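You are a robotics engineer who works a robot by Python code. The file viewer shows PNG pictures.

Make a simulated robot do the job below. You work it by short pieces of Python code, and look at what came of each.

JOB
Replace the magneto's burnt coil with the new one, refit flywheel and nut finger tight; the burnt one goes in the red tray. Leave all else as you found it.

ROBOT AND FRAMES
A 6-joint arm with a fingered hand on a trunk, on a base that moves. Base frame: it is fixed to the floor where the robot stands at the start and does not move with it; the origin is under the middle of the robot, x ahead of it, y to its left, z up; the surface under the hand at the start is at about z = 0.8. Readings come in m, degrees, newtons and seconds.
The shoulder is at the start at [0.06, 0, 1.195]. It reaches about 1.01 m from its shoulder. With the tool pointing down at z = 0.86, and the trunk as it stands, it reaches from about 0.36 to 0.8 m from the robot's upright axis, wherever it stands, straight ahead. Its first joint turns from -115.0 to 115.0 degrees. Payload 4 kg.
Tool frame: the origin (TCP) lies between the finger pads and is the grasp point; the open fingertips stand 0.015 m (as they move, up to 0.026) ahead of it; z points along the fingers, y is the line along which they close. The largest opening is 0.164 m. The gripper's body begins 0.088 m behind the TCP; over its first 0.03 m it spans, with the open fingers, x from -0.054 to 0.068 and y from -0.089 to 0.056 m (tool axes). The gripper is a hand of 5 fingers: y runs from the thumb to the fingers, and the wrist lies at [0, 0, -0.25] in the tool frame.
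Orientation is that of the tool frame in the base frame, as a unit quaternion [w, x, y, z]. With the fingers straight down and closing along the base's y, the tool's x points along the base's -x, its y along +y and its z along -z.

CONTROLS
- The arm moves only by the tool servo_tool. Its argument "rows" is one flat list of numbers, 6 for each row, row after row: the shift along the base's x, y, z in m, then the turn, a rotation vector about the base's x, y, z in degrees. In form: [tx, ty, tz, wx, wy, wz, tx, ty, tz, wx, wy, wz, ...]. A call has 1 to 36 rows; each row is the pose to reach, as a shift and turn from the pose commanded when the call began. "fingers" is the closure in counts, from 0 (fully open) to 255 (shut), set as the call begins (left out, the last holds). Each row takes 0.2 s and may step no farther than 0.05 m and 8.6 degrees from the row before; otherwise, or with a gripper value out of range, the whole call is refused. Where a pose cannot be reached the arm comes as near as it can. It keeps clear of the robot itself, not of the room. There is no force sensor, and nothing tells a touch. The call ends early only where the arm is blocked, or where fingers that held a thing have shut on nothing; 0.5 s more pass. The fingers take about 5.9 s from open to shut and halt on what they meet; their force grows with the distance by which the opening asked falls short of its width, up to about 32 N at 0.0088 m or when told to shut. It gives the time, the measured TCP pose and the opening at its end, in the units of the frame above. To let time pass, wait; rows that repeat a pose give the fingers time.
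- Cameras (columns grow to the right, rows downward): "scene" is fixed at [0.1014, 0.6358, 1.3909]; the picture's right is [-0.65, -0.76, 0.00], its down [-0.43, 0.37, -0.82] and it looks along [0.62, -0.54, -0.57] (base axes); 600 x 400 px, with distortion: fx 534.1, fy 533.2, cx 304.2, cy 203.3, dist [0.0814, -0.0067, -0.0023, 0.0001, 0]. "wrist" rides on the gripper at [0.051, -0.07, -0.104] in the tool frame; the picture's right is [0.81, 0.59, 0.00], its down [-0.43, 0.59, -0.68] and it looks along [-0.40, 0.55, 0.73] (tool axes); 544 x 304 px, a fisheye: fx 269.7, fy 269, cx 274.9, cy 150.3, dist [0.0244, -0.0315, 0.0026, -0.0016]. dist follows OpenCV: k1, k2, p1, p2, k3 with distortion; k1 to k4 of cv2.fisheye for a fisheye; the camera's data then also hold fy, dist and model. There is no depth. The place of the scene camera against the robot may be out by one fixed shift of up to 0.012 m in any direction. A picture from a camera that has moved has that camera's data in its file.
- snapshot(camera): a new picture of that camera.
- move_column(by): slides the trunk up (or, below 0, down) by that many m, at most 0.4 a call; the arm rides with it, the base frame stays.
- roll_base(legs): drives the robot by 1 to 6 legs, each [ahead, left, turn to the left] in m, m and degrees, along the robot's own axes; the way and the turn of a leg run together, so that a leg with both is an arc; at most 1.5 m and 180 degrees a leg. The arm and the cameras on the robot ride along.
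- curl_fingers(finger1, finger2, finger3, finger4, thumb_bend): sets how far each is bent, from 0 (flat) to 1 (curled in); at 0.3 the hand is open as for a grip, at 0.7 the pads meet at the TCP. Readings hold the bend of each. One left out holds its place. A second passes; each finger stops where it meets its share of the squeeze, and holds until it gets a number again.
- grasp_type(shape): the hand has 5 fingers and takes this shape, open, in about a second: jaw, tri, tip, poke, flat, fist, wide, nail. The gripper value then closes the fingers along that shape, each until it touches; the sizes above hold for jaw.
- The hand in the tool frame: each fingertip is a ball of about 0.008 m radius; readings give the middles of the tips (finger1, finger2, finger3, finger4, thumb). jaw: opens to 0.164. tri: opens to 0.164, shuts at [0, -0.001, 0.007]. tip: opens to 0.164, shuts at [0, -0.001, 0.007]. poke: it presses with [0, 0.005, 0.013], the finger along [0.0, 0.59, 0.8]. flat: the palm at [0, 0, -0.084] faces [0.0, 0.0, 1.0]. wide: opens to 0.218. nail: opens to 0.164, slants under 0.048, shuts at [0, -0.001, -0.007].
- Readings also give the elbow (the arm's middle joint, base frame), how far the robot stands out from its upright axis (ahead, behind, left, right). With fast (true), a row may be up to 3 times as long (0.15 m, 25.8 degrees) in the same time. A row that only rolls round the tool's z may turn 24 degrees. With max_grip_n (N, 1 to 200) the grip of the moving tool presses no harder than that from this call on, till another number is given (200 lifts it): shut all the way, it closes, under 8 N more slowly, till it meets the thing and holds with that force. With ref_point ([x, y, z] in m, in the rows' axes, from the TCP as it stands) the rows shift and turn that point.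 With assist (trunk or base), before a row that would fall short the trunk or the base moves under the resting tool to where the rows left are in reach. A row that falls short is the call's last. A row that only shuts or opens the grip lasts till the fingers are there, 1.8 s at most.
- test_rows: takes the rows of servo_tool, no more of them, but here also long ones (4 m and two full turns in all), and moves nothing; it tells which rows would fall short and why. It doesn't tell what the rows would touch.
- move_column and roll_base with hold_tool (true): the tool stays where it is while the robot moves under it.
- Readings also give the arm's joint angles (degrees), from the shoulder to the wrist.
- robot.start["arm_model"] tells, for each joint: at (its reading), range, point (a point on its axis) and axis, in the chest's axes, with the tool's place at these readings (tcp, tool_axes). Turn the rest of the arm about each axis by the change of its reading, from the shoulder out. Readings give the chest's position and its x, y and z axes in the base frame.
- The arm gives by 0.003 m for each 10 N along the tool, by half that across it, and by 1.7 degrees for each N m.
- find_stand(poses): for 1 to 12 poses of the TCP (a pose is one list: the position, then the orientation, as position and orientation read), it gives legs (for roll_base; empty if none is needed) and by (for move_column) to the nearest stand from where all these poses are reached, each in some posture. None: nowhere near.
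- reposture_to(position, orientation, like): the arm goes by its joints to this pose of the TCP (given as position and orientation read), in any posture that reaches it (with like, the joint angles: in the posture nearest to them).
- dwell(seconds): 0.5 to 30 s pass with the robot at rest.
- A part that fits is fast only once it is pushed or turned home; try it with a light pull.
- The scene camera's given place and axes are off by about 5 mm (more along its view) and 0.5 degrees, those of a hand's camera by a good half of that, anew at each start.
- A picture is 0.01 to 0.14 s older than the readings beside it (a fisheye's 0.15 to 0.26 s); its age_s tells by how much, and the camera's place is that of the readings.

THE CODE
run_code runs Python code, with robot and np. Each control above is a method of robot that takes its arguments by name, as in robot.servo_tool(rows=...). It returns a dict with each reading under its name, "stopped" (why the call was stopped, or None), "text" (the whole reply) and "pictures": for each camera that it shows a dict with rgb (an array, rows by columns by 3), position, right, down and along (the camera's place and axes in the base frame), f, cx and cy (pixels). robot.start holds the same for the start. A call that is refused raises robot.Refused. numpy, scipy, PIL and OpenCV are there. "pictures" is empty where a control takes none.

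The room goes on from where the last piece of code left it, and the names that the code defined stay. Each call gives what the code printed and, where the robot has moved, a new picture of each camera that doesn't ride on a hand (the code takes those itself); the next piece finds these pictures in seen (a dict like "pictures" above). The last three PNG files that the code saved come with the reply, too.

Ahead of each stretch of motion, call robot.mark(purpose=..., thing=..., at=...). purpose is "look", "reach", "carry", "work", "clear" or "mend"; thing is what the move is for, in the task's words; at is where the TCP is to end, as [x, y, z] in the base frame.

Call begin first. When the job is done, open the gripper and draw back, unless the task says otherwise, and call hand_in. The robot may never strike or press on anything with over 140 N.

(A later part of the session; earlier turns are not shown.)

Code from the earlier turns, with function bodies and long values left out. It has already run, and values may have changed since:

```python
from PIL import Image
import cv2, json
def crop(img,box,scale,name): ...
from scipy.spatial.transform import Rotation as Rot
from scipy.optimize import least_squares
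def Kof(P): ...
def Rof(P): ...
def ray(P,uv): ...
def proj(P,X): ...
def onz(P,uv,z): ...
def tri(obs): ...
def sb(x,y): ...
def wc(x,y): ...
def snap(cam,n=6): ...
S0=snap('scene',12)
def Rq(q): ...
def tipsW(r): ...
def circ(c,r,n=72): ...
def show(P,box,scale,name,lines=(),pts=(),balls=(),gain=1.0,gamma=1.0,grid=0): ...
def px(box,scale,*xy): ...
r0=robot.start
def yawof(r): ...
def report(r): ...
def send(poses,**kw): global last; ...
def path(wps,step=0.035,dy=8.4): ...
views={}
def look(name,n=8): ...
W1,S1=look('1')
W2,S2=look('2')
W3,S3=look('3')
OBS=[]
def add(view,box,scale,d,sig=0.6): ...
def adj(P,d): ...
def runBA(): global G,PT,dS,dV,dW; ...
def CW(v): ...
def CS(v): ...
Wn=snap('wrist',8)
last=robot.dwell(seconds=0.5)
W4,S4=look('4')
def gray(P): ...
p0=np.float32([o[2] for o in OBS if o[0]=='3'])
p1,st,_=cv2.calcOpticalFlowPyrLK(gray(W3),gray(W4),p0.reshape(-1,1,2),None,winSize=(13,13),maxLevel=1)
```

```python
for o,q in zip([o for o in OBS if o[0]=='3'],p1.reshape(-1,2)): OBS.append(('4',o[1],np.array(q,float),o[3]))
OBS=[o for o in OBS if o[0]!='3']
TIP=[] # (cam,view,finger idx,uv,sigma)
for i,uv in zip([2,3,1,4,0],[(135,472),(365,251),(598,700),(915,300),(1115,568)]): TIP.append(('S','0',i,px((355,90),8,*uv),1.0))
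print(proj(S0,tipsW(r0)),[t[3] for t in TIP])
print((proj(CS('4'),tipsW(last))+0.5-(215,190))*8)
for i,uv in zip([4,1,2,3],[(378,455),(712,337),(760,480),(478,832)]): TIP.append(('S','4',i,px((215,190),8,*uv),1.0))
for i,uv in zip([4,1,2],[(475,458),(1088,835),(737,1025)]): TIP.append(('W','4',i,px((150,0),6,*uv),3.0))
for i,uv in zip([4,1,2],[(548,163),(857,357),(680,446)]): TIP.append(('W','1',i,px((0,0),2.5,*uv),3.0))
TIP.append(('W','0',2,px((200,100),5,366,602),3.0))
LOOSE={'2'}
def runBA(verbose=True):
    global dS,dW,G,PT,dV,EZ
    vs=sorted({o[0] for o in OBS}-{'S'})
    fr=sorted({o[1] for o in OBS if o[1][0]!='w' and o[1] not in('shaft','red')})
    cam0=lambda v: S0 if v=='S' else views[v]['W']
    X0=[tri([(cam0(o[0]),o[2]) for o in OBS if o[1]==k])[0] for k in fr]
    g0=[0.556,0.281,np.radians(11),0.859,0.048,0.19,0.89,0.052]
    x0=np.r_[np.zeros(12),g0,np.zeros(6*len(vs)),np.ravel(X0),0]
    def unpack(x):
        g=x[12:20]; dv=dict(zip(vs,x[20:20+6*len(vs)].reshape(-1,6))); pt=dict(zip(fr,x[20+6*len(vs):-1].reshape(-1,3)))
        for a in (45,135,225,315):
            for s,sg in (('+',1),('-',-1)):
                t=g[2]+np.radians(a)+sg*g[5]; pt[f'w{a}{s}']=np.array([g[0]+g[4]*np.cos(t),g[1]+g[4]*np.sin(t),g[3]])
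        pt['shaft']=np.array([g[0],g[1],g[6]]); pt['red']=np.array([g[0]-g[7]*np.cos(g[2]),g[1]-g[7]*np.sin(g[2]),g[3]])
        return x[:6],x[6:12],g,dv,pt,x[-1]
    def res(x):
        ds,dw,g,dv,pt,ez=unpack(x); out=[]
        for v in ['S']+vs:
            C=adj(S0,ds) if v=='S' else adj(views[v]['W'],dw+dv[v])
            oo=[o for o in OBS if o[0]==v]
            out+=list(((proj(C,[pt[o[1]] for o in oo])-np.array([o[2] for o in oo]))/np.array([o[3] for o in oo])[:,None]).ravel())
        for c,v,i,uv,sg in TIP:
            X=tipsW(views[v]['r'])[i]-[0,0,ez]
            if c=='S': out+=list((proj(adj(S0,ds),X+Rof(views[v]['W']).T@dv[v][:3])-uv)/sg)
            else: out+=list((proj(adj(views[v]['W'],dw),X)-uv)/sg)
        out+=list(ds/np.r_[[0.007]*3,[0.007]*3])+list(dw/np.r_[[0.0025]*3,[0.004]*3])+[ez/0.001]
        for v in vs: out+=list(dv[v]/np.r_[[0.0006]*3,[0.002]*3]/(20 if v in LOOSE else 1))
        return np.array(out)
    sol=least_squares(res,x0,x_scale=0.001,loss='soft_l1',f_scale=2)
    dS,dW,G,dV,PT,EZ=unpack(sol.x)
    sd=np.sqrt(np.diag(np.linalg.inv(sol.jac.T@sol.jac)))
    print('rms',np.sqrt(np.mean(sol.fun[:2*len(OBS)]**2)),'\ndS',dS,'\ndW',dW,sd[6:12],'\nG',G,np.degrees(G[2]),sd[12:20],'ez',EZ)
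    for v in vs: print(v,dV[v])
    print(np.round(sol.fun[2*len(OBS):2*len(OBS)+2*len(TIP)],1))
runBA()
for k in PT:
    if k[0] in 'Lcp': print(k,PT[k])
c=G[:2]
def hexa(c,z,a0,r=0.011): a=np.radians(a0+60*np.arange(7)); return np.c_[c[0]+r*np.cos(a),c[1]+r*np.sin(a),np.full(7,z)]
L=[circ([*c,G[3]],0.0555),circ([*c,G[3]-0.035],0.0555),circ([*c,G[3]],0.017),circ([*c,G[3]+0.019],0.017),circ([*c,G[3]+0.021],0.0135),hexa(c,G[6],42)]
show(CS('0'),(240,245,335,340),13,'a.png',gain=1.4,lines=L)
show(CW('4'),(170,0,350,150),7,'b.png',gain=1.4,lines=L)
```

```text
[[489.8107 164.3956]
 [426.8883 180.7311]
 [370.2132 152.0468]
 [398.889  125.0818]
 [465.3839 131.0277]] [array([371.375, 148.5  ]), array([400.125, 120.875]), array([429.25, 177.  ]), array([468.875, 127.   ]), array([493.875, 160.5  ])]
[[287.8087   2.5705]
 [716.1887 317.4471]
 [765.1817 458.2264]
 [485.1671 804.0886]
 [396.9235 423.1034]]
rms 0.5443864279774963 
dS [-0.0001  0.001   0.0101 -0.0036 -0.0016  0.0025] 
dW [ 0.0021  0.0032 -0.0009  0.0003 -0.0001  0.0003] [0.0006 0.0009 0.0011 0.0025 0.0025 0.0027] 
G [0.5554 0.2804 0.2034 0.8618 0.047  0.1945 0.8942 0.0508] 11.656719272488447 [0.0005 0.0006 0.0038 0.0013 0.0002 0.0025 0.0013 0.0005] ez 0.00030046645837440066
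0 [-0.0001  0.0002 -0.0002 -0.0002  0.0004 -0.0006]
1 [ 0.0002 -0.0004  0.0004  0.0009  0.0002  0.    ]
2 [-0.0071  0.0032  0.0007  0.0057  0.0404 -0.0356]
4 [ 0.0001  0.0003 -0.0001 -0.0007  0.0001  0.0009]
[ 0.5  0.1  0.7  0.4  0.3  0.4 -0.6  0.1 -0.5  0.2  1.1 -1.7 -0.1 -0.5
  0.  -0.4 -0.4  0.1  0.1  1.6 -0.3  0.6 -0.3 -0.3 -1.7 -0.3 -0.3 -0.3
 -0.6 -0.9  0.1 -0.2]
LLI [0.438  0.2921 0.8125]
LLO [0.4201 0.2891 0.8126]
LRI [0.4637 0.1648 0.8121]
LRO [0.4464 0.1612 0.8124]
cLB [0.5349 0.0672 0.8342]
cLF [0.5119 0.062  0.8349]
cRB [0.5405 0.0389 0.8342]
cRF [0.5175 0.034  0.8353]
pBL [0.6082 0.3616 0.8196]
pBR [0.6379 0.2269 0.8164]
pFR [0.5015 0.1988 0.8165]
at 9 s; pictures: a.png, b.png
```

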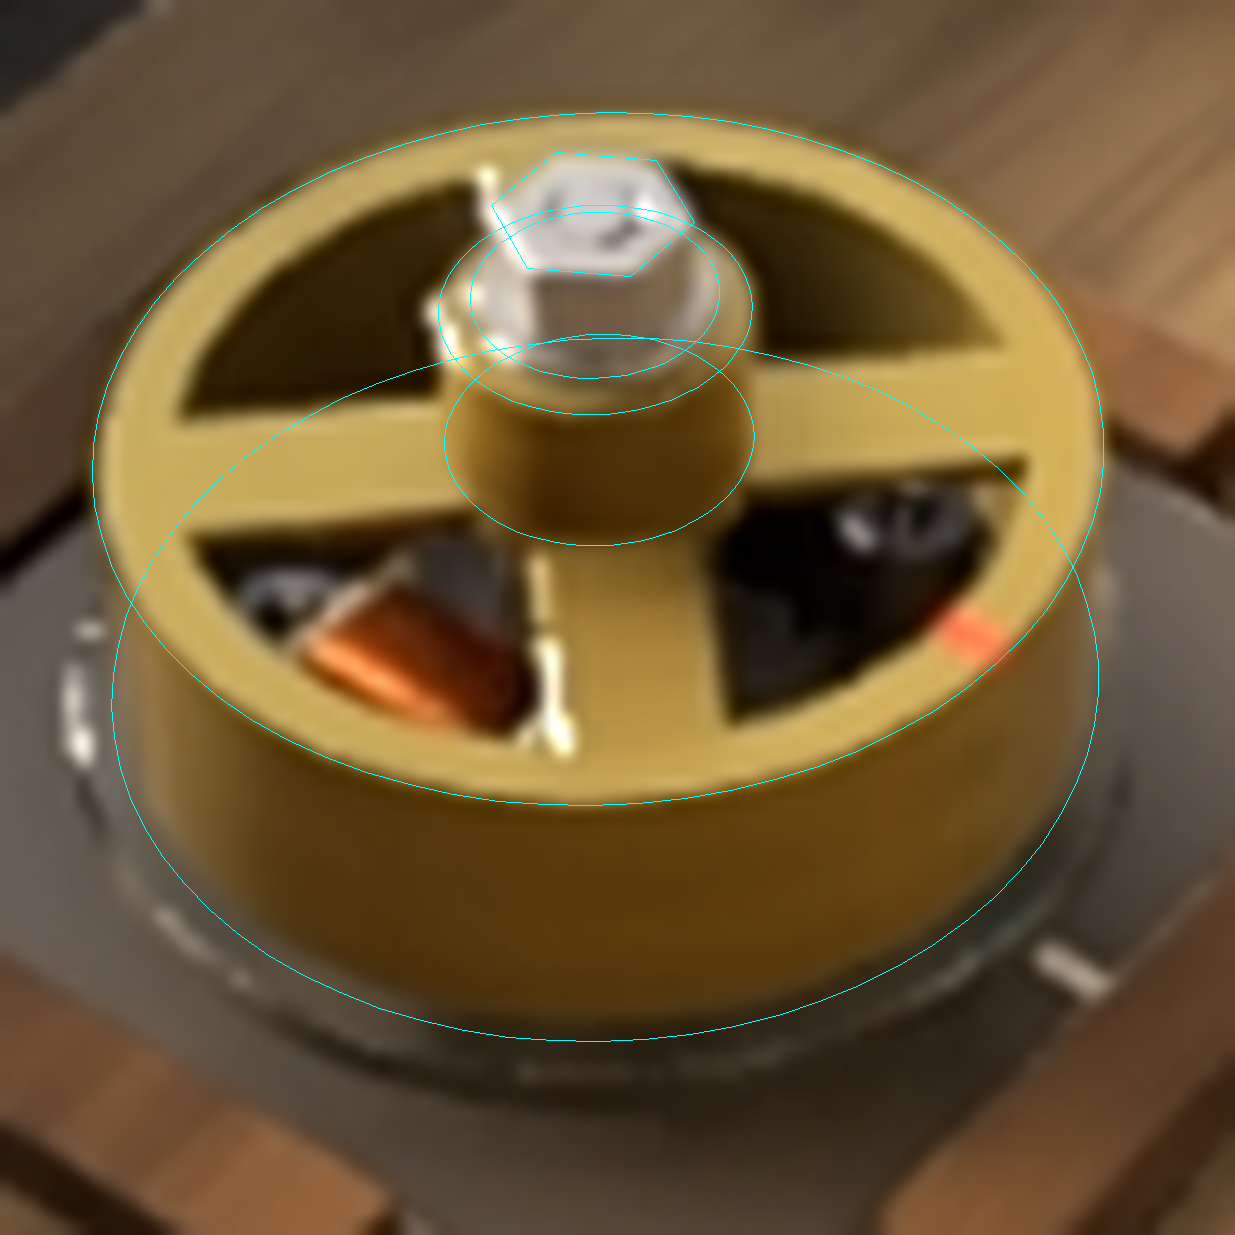

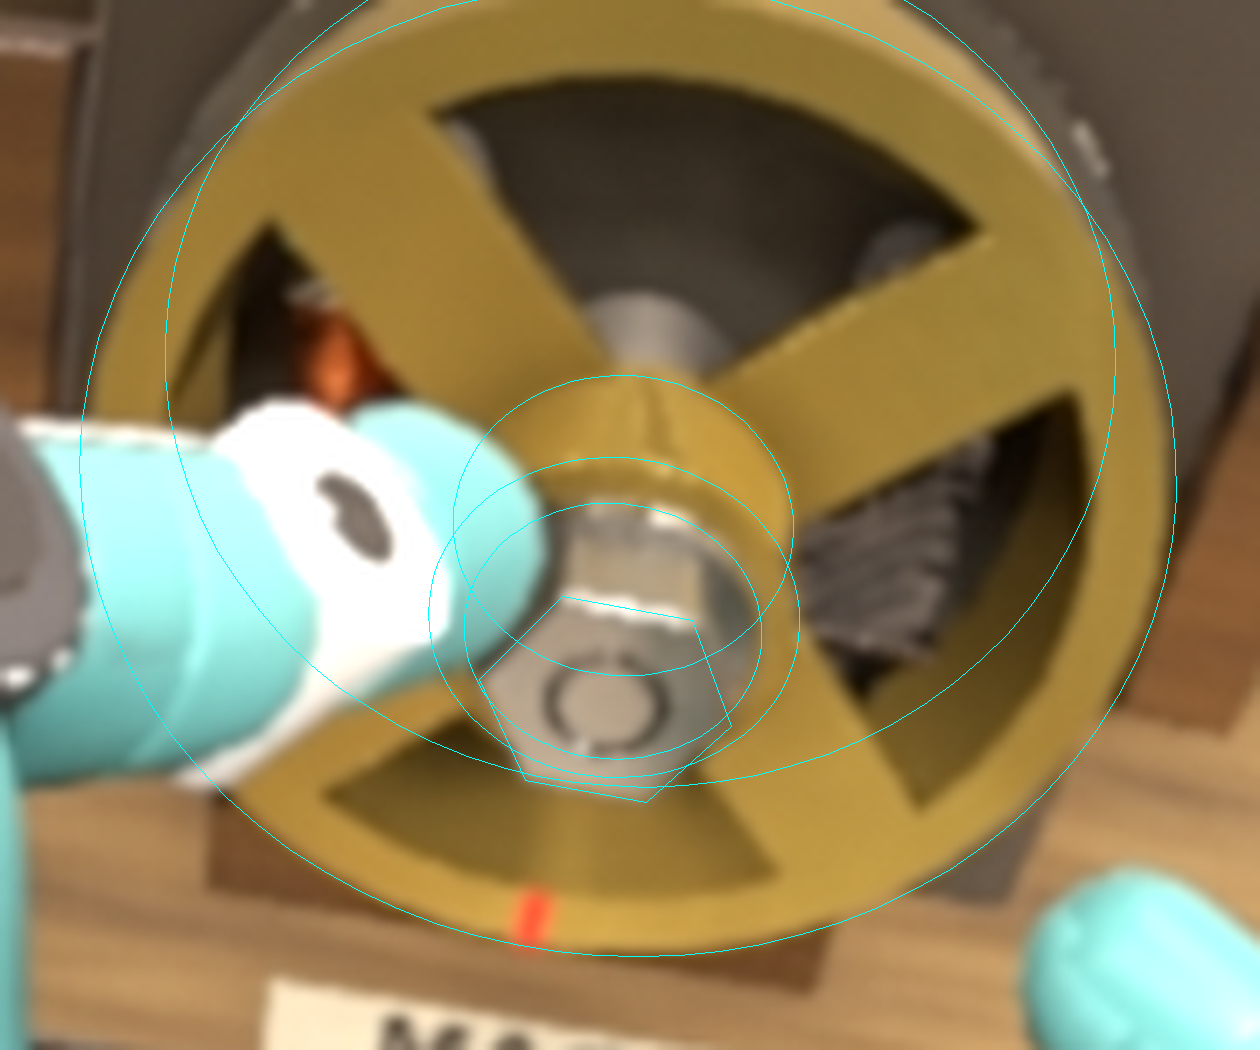

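```python
def settle(name):
    global last
    last=robot.dwell(seconds=0.5); report(last); print(last['fingertips'][1],last['fingertips'][2],last['fingertips'][4]); return look(name)
robot.mark(purpose='reach',thing='nut',at=[0.5554,0.2804,0.8985])
r=send(path([(0.5554,0.2826,0.912,-198),(0.5554,0.2826,0.8963,-198,0.008)]),fingers=192)
settle('5')
L=[circ([*c,G[3]],0.055),circ([*c,G[3]+0.018],0.017),hexa(c,G[6],42)]
show(CS('5'),(240,225,335,320),12,'a.png',gain=1.4,lines=L,balls=tipsW(last))
show(CW('5'),(190,40,370,190),7,'b.png',gain=1.4,lines=L,balls=tipsW(last))
```

```text
t 9.9 stop None pos [0.556, 0.2807, 0.8975] d(mm) [ 0.6 -1.9  1.2] yaw -198.0 dyaw -0.06 tilt [ 0.08 -0.24] w 0.0405 j7 138.0
t 10.4 stop None pos [0.556, 0.2806, 0.8976] d(mm) [ 0.6 -2.   1.3] yaw -198.0 dyaw -0.06 tilt [ 0.08 -0.24] w 0.0406 j7 138.1
[0.0156, 0.0235, 0.0066] [-0.0157, 0.0235, 0.007] [0.0006, -0.028, 0.0059]
at 10 s; pictures: scene, a.png, b.png
```

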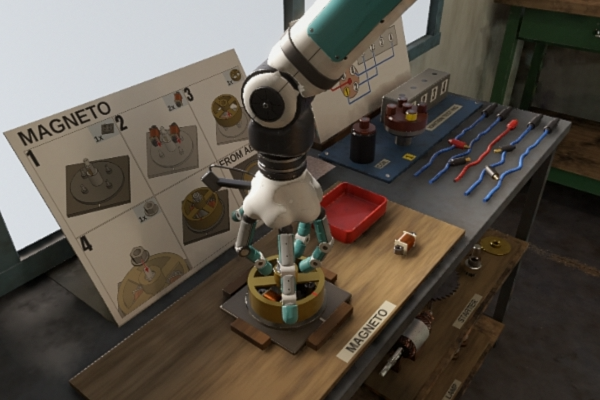

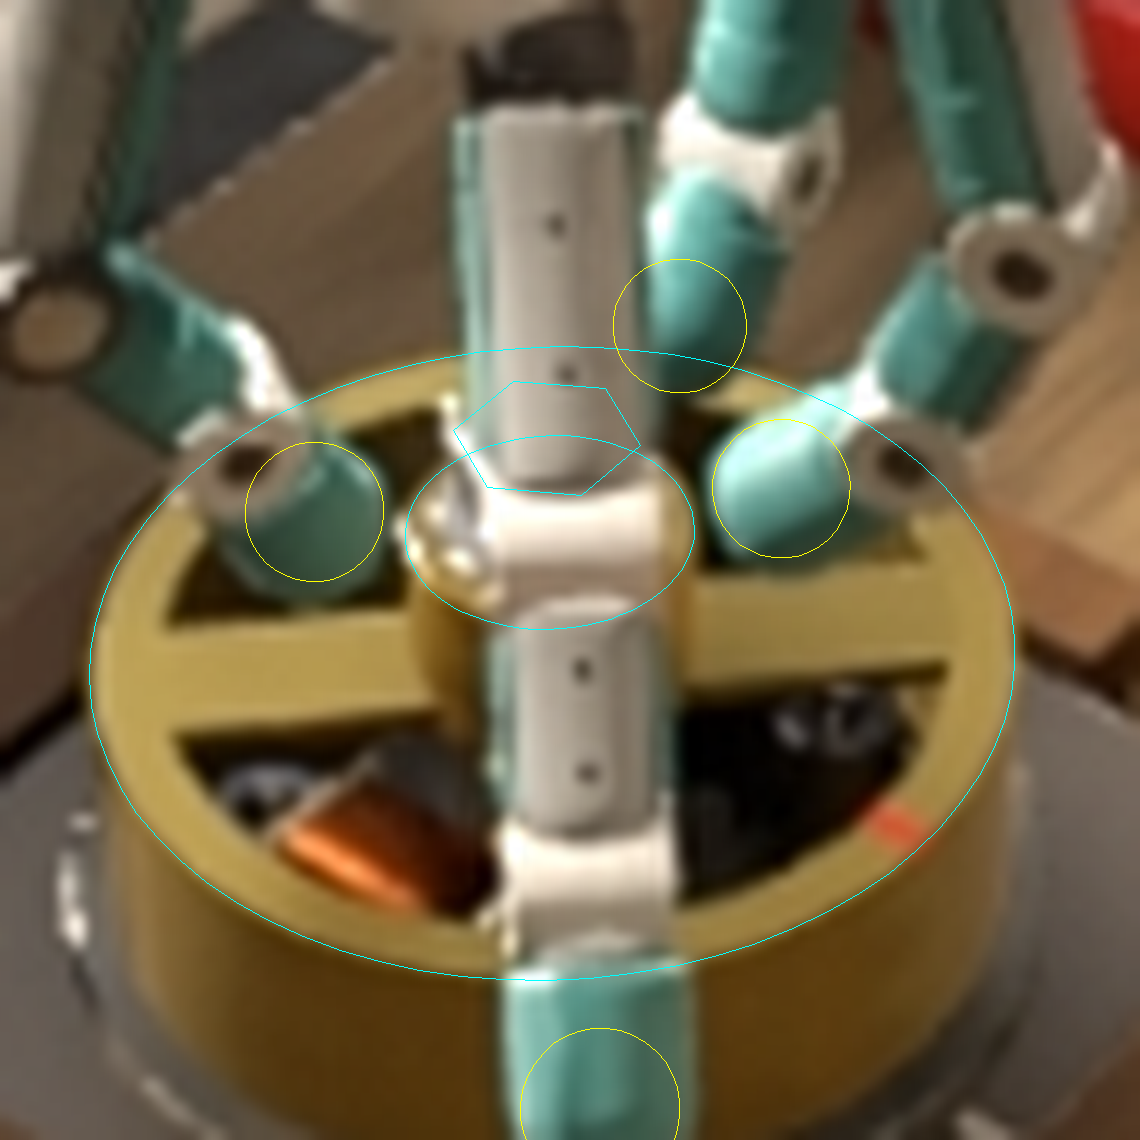

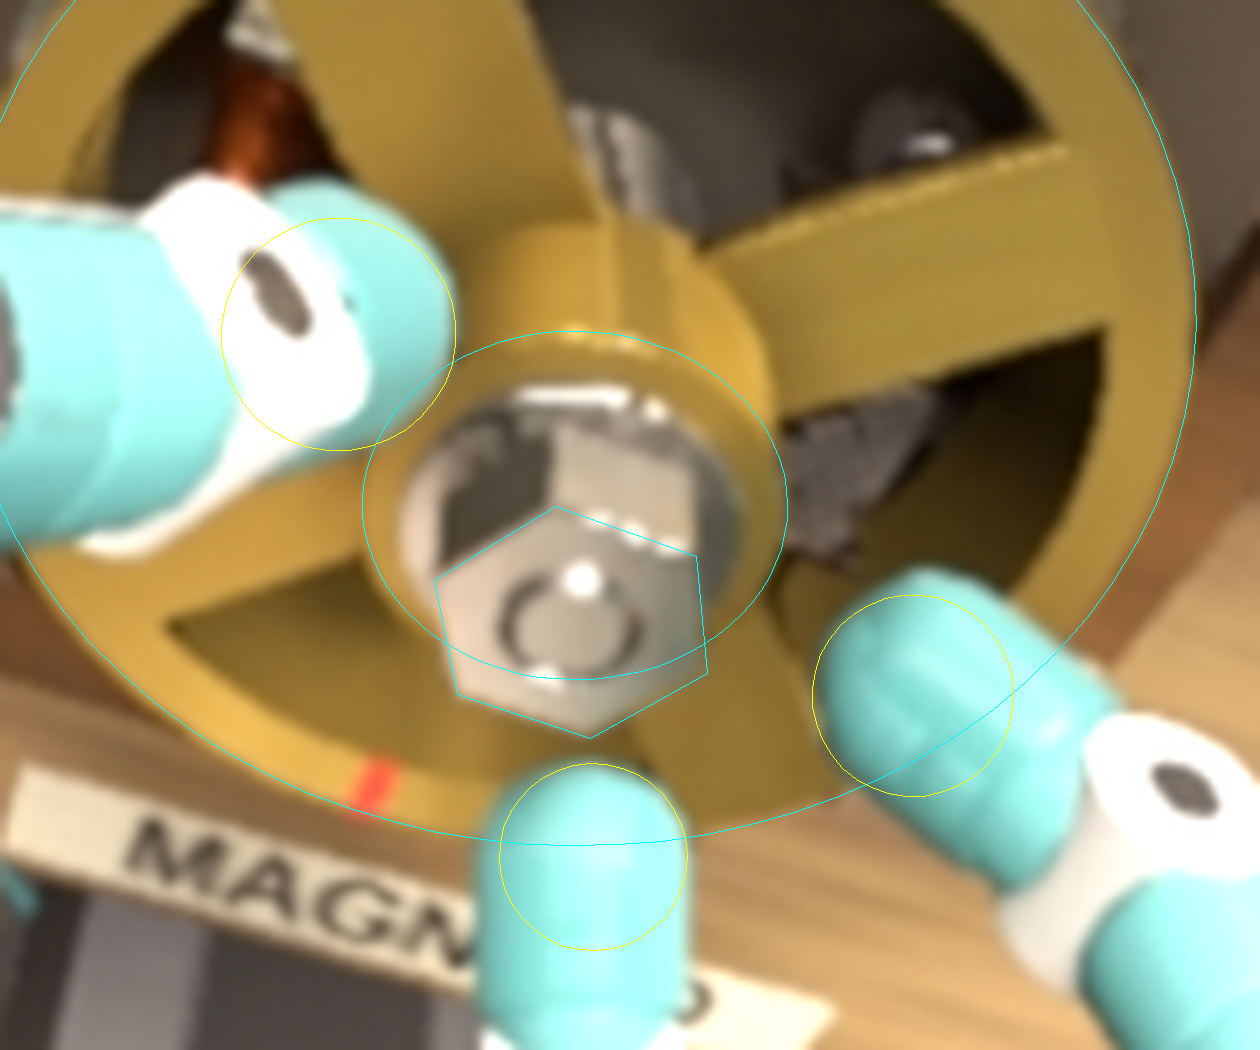

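```python
p=(0.5549,0.2825,0.8972,-198)
r=send([p,p],fingers=255)
settle('6')
show(CW('6'),(190,40,370,190),7,'b.png',gain=1.4,lines=L,balls=tipsW(last))
print(last['text'])
```

```text
t 11.2 stop None pos [0.554, 0.2808, 0.8983] d(mm) [-0.9 -1.7  1.1] yaw -198.0 dyaw -0.06 tilt [ 0.08 -0.24] w 0.0234 j7 138.1
t 11.8 stop None pos [0.5546, 0.2819, 0.8981] d(mm) [-0.3 -0.6  0.9] yaw -198.0 dyaw -0.06 tilt [ 0.08 -0.24] w 0.0174 j7 138.1
[0.0094, 0.012, 0.0061] [-0.0082, 0.0122, 0.0058] [0.0005, -0.0168, 0.0059]
time_s: 11.8
position: [0.5546, 0.2819, 0.8981]
orientation: [0.002, 0.988, -0.157, 0.001]
width: 0.0174
shape: tri
bend: [0.0, 0.67, 0.67, 0.0, 0.65]
fingertips: [[0.1113, -0.0374, -0.0103], [0.0094, 0.012, 0.0061], [-0.0082, 0.0122, 0.0058], [-0.1126, -0.0375, -0.0105], [0.0005, -0.0168, 0.0059]]
joint angles: [-29.6, 43.0, 0.0, 95.5, -0.3, 41.5, 138.1]
elbow: [0.2933, 0.1324, 1.426]
trunk travel left (down, up): [-0.723, 0.267]
robot x, y, heading: [0.0013, -0.0027, 0.2]
stands out: [0.684, 0.308, 0.364, 0.308]
chest position: [0.0019, 0.0015, 1.1944]
chest axes: [[1.0, 0.0, -0.0017], [0.0, 1.0, -0.002], [0.0017, 0.002, 1.0]]
at 12 s; pictures: scene, b.png
```

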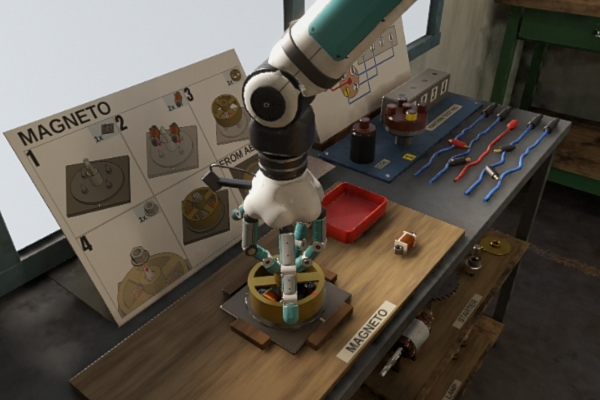

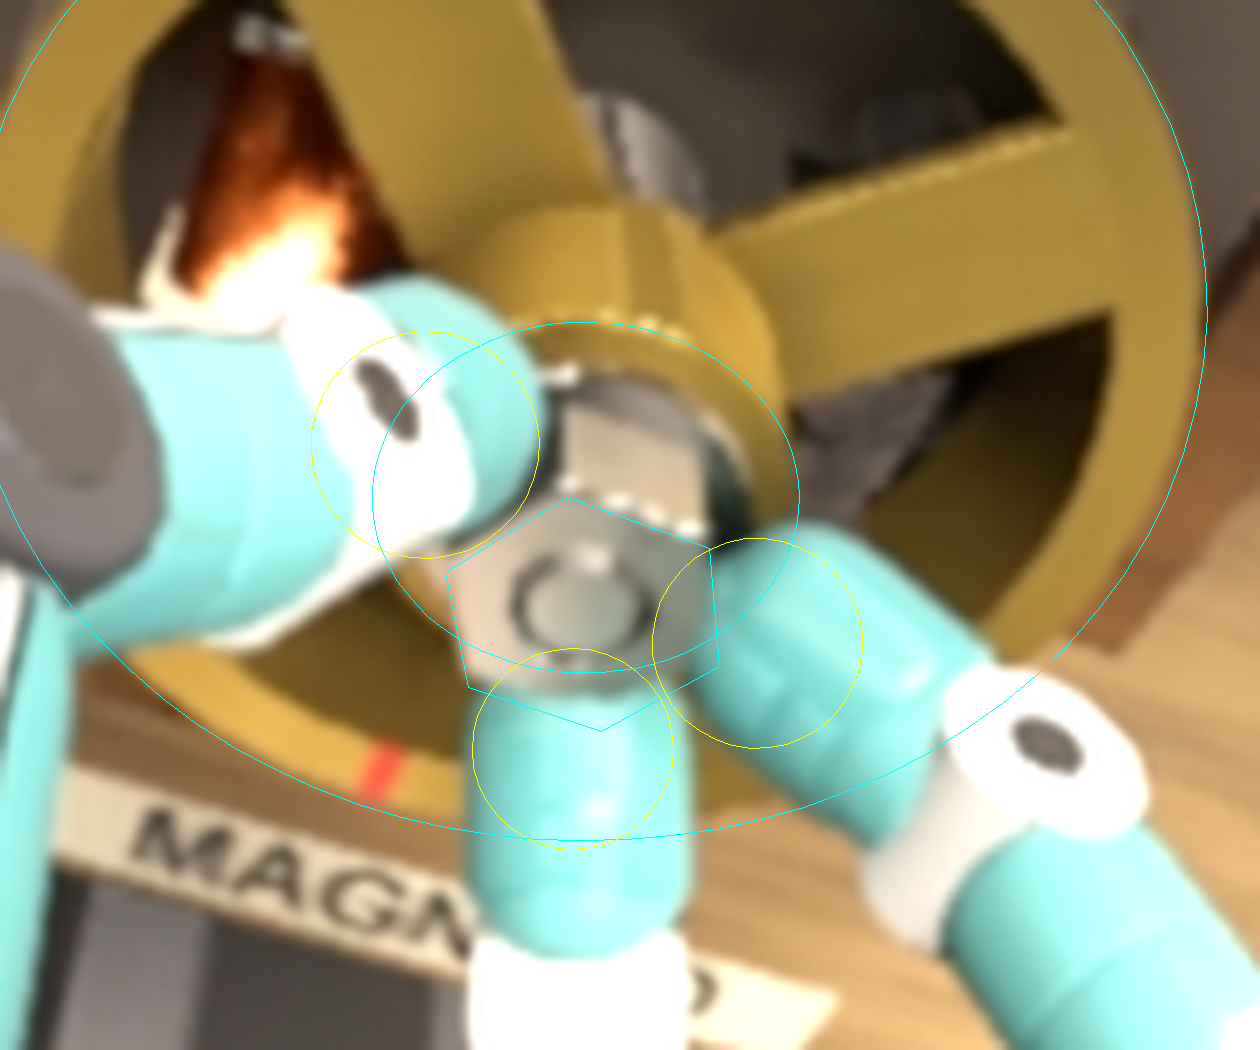

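```python
robot.mark(purpose='work',thing='nut',at=[0.5554,0.2804,0.900])
r=send(path([(0.5549,0.2825,0.8972,-138)],dy=12))
settle('7')
show(CW('7'),(190,40,370,190),7,'b.png',gain=1.4,lines=L[:2]+[hexa(c,G[6],42)],balls=tipsW(last),pts=[PT[k] for k in PT if k[0]=='w'])
show(CS('7'),(240,225,335,320),12,'a.png',gain=1.4,lines=L,pts=[PT['red']])
```

```text
t 13.2 stop None pos [0.5525, 0.2787, 0.8992] d(mm) [-2.4 -3.8  2. ] yaw -138.0 dyaw -0.16 tilt [-0.24 -0.34] w 0.0164 j7 77.7
t 13.8 stop None pos [0.5523, 0.2782, 0.8992] d(mm) [-2.6 -4.3  2. ] yaw -138.0 dyaw -0.16 tilt [-0.24 -0.34] w 0.0164 j7 77.8
[0.0079, 0.014, 0.0062] [-0.0074, 0.0095, 0.0048] [0.0009, -0.0141, 0.0059]
at 14 s; pictures: scene, b.png, a.png
```

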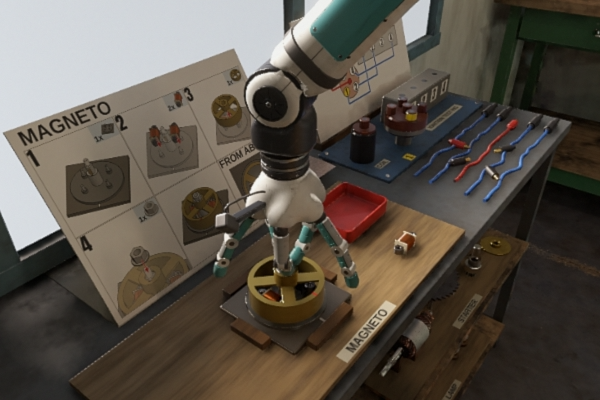

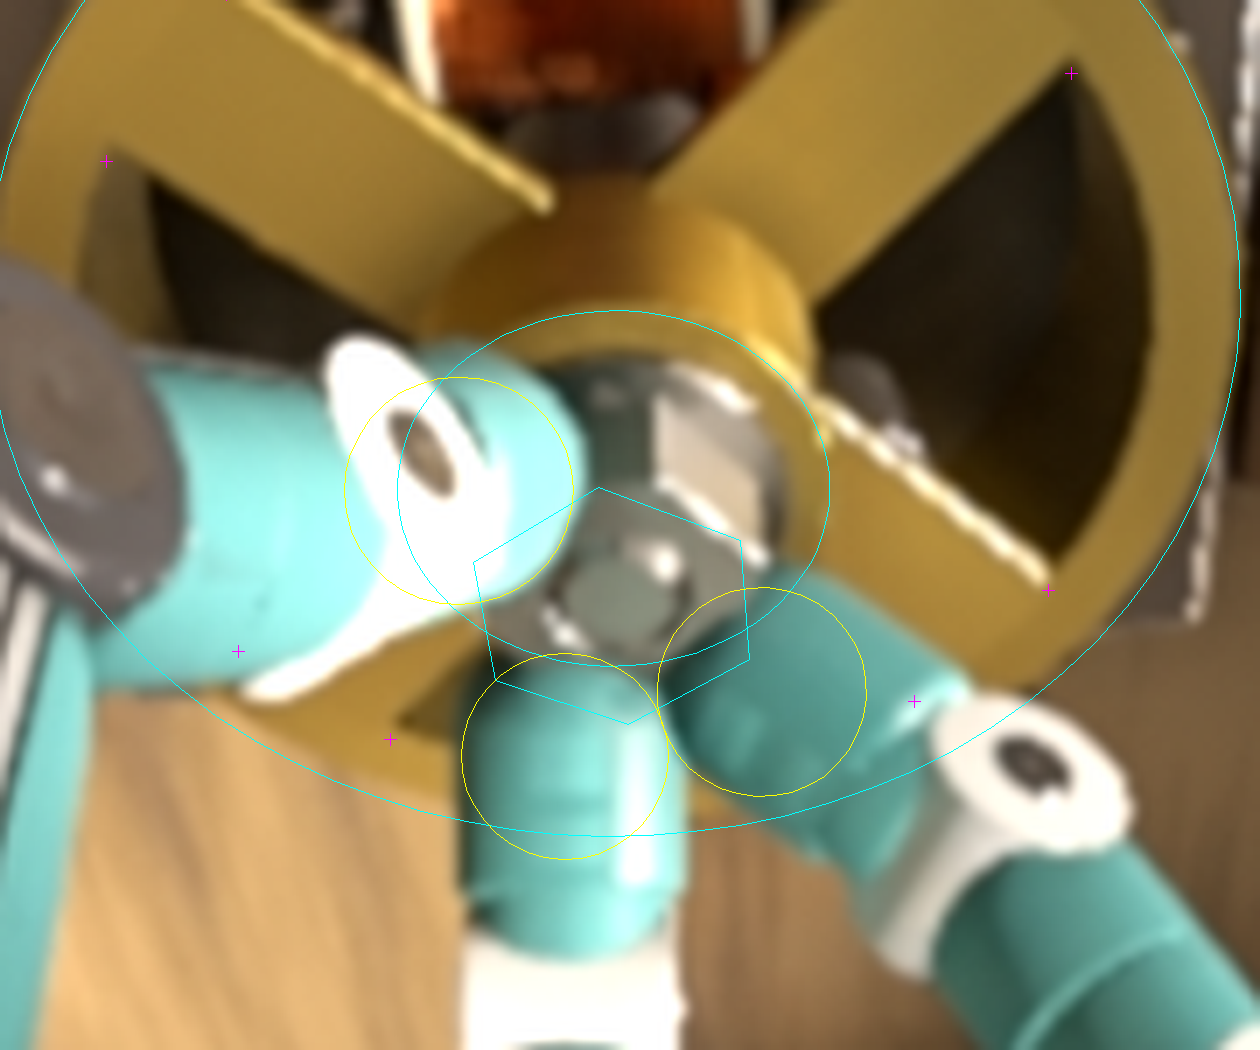

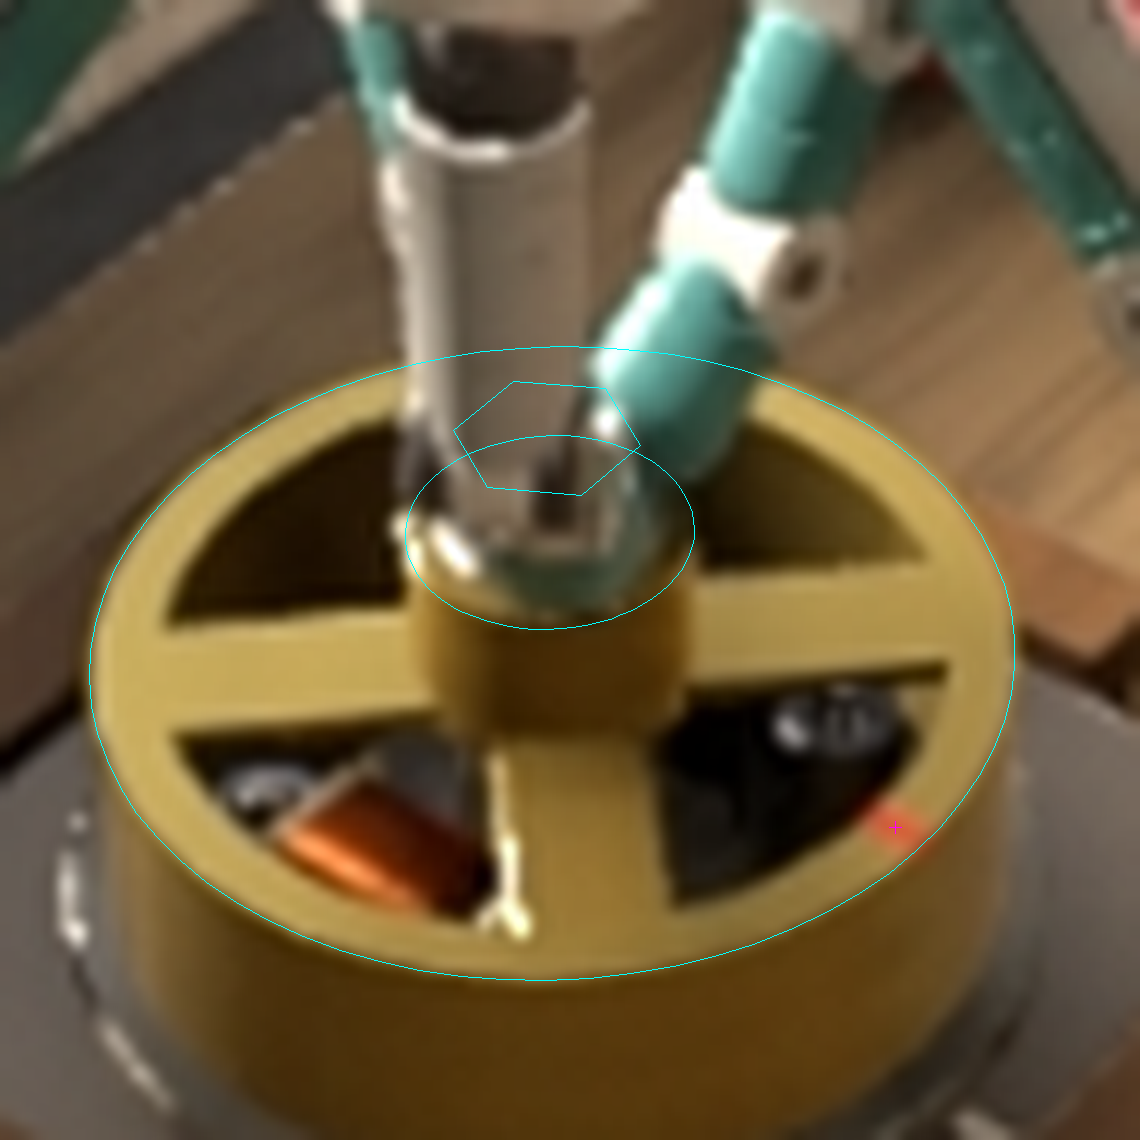

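```python
r=send(path([(0.5554,0.2825,0.8968,-128),(0.5554,0.2825,0.8972,-18)],dy=16),fingers=255,max_grip_n=14)
settle('8')
show(CW('8'),(190,40,370,190),7,'b.png',gain=1.4,lines=L[:2]+[hexa(c,G[6],42)],balls=tipsW(last),pts=[PT[k] for k in PT if k[0]=='w'])
show(CS('8'),(255,235,320,300),16,'a.png',gain=1.4,lines=L,pts=[PT['red']])
```

```text
t 16.0 stop None pos [0.559, 0.2828, 0.8994] d(mm) [3.6 0.3 2.2] yaw -18.0 dyaw -0.06 tilt [ 0.43 -0.19] w 0.0164 j7 -42.2
t 16.5 stop None pos [0.5587, 0.2828, 0.8995] d(mm) [3.3 0.3 2.3] yaw -18.0 dyaw -0.06 tilt [ 0.43 -0.19] w 0.0157 j7 -42.2
[0.0097, 0.0127, 0.0066] [-0.0062, 0.0108, 0.0063] [-0.0005, -0.0151, 0.0062]
at 17 s; pictures: scene, b.png, a.png
```

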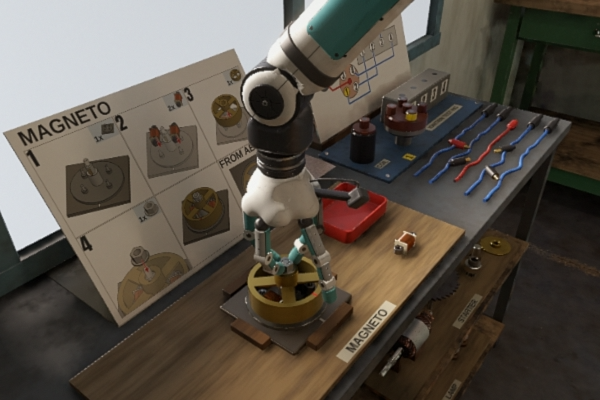

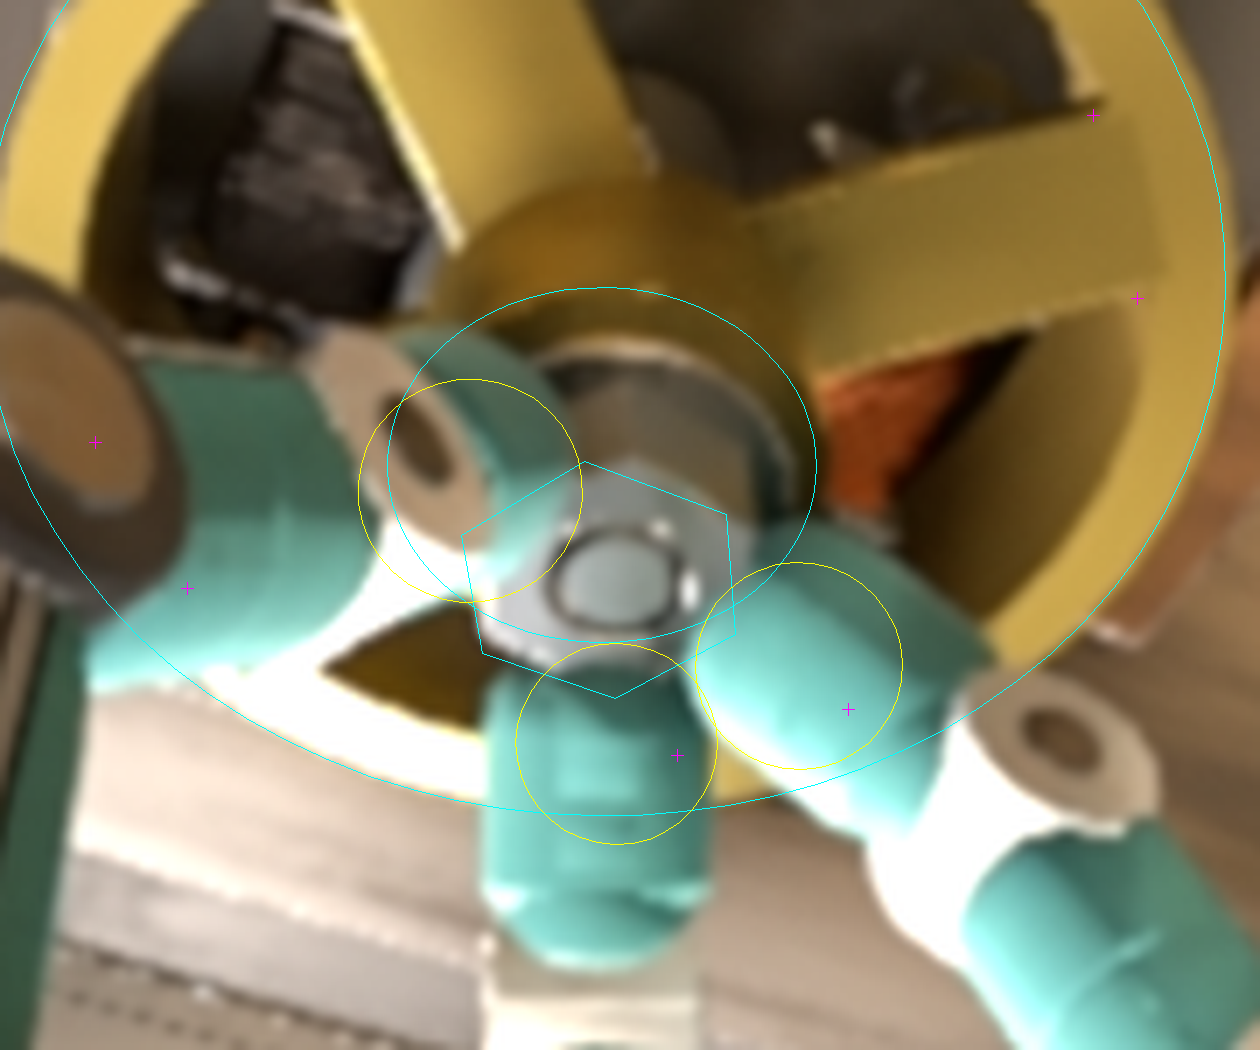

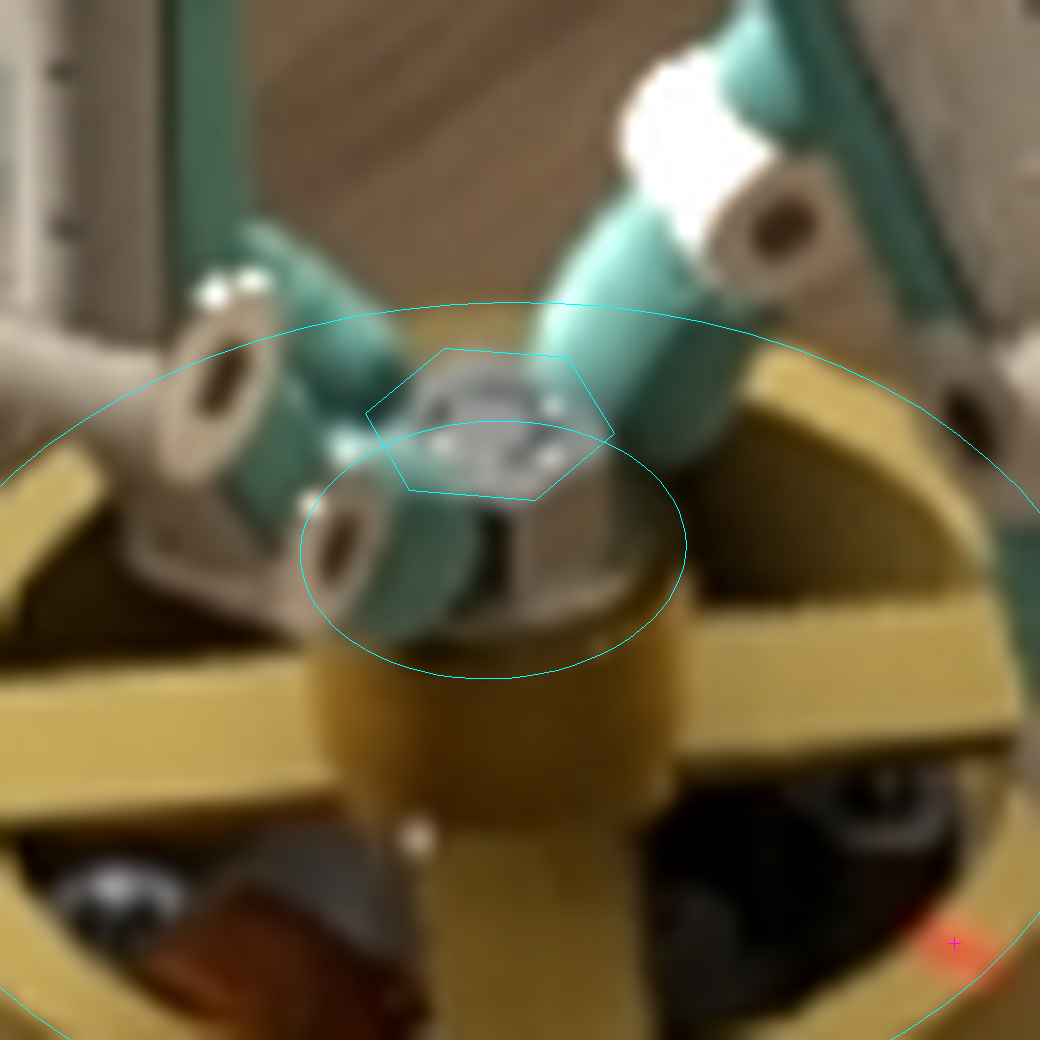

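```python
r=send(path([(0.5554,0.2825,0.8975,72)],dy=18))
settle('9')
ims=[]
for v in '6789':
    show(CW(v),(245,80,315,150),9,'t.png',gain=1.4); ims.append(np.array(Image.open('t.png')))
Image.fromarray(np.vstack([np.hstack(ims[:2]),np.hstack(ims[2:])])).save('b.png')
import os; os.remove('t.png')
show(CS('9'),(255,235,320,300),16,'a.png',gain=1.4,lines=L,pts=[PT['red']])
```

```text
t 18.0 stop None pos [0.5543, 0.2849, 0.8997] d(mm) [-1.1  2.4  2.2] yaw 72.0 dyaw 0.18 tilt [0. 0.] w 0.0156 j7 -132.6
t 18.5 stop None pos [0.5544, 0.2846, 0.8997] d(mm) [-1.   2.1  2.2] yaw 72.0 dyaw 0.02 tilt [-0.07  0.09] w 0.0156 j7 -132.6
[0.0087, 0.0135, 0.0062] [-0.0067, 0.011, 0.0064] [-0.0005, -0.0151, 0.0062]
at 18 s; pictures: scene, b.png, a.png
```

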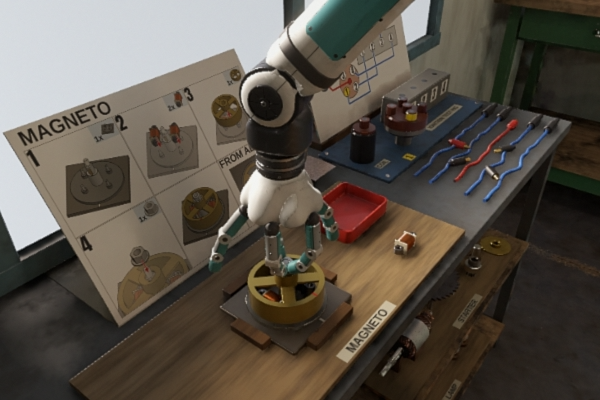

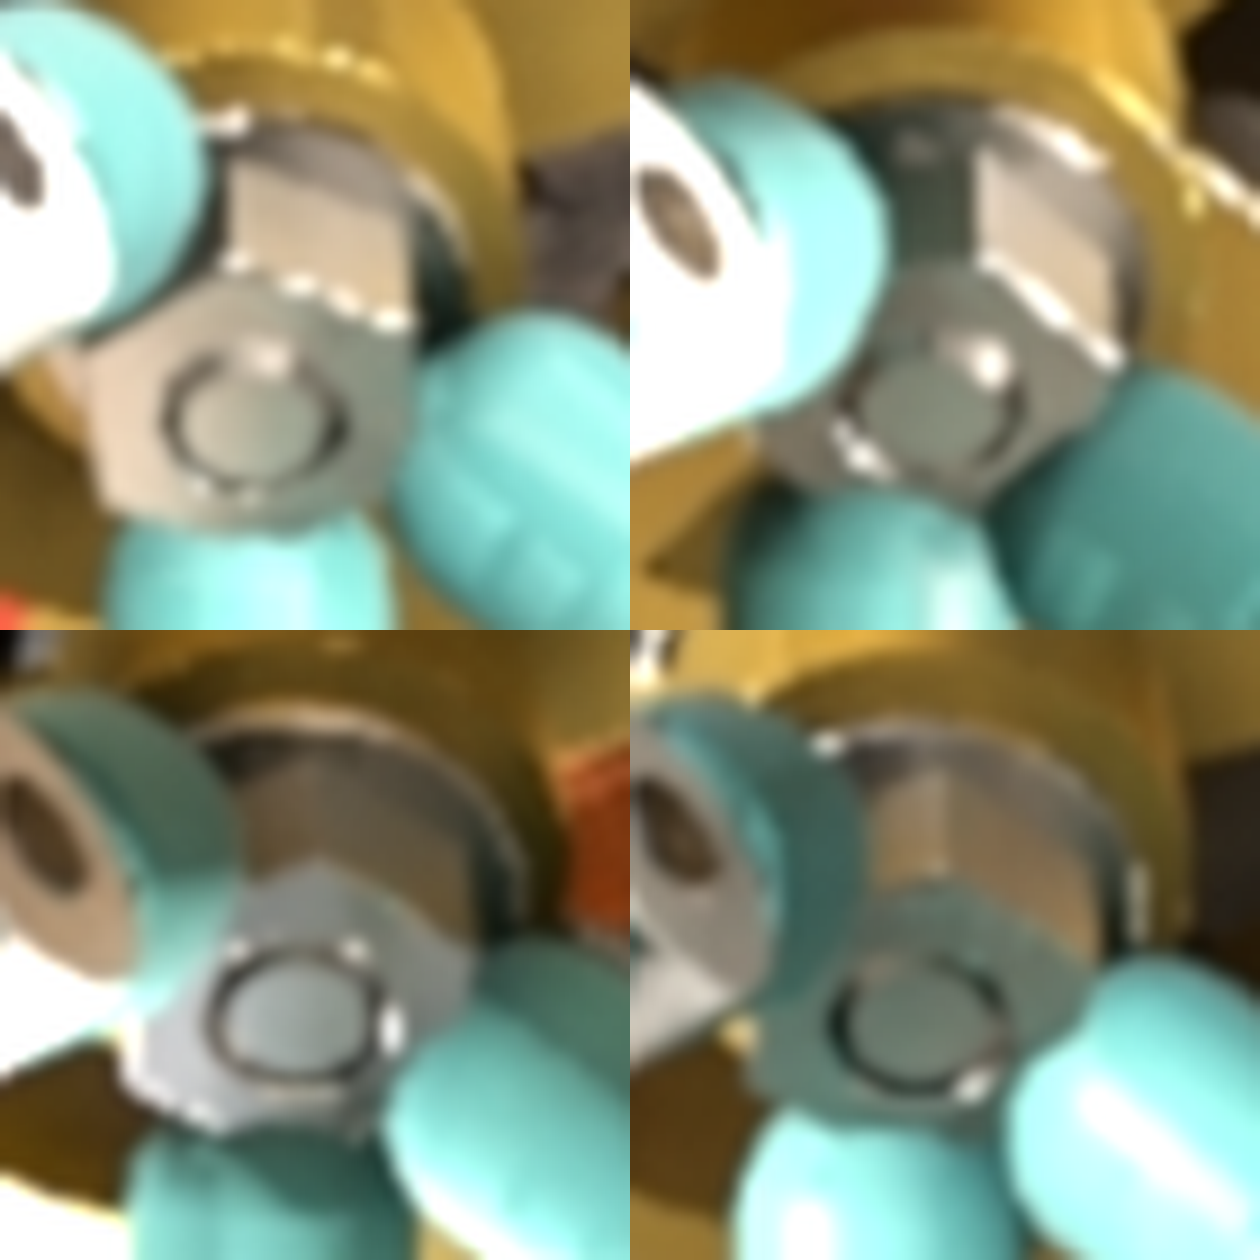

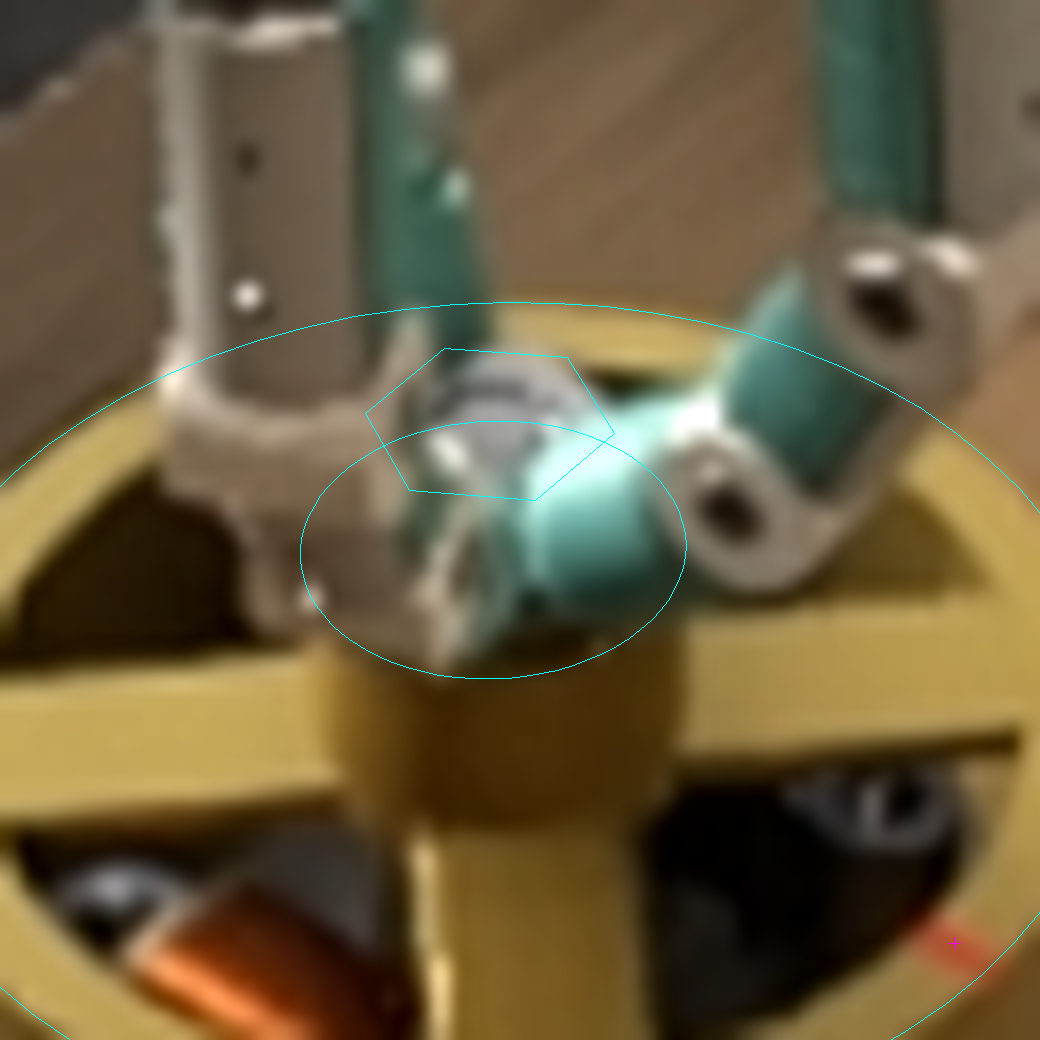

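```python
r=send(path([(0.5554,0.2825,0.8978,106)],dy=18)+[(0.5554,0.2825,0.9000,106)])
settle('10')
def mosaic(items,name,nx=2):
    ims=[]
    for a,kw in items:
        show(*a,'t.bmp',**kw); ims.append(np.array(Image.open('t.bmp')))
    h=max(i.shape[0] for i in ims); w=max(i.shape[1] for i in ims)
    ims=[np.pad(i,((0,h-i.shape[0]),(0,w-i.shape[1]),(0,0))) for i in ims]
    while len(ims)%nx: ims.append(ims[0]*0)
    Image.fromarray(np.vstack([np.hstack(ims[i:i+nx]) for i in range(0,len(ims),nx)])).save(name)
def nutview(vs):
    mosaic([((CW(v),(245,75,315,145),9),dict(gain=1.4,lines=L[1:2],pts=[PT['shaft']])) for v in vs]+[((CS(v),(265,245,307,287),15),dict(gain=1.4,lines=L[1:2],pts=[PT['shaft']])) for v in vs],'b.png',len(vs))
nutview(['9','10'])
```

```text
t 19.6 stop None pos [0.5529, 0.2831, 0.8995] d(mm) [-2.5  0.6 -0.5] yaw 106.0 dyaw -0.15 tilt [0.23 0.11] w 0.0157 j7 -166.4
t 20.1 stop None pos [0.5529, 0.2832, 0.8995] d(mm) [-2.5  0.7 -0.5] yaw 106.0 dyaw -0.15 tilt [0.23 0.11] w 0.0157 j7 -166.4
[0.0087, 0.0135, 0.0062] [-0.0067, 0.011, 0.0064] [-0.0005, -0.0151, 0.0062]
at 20 s; pictures: scene, b.png
```

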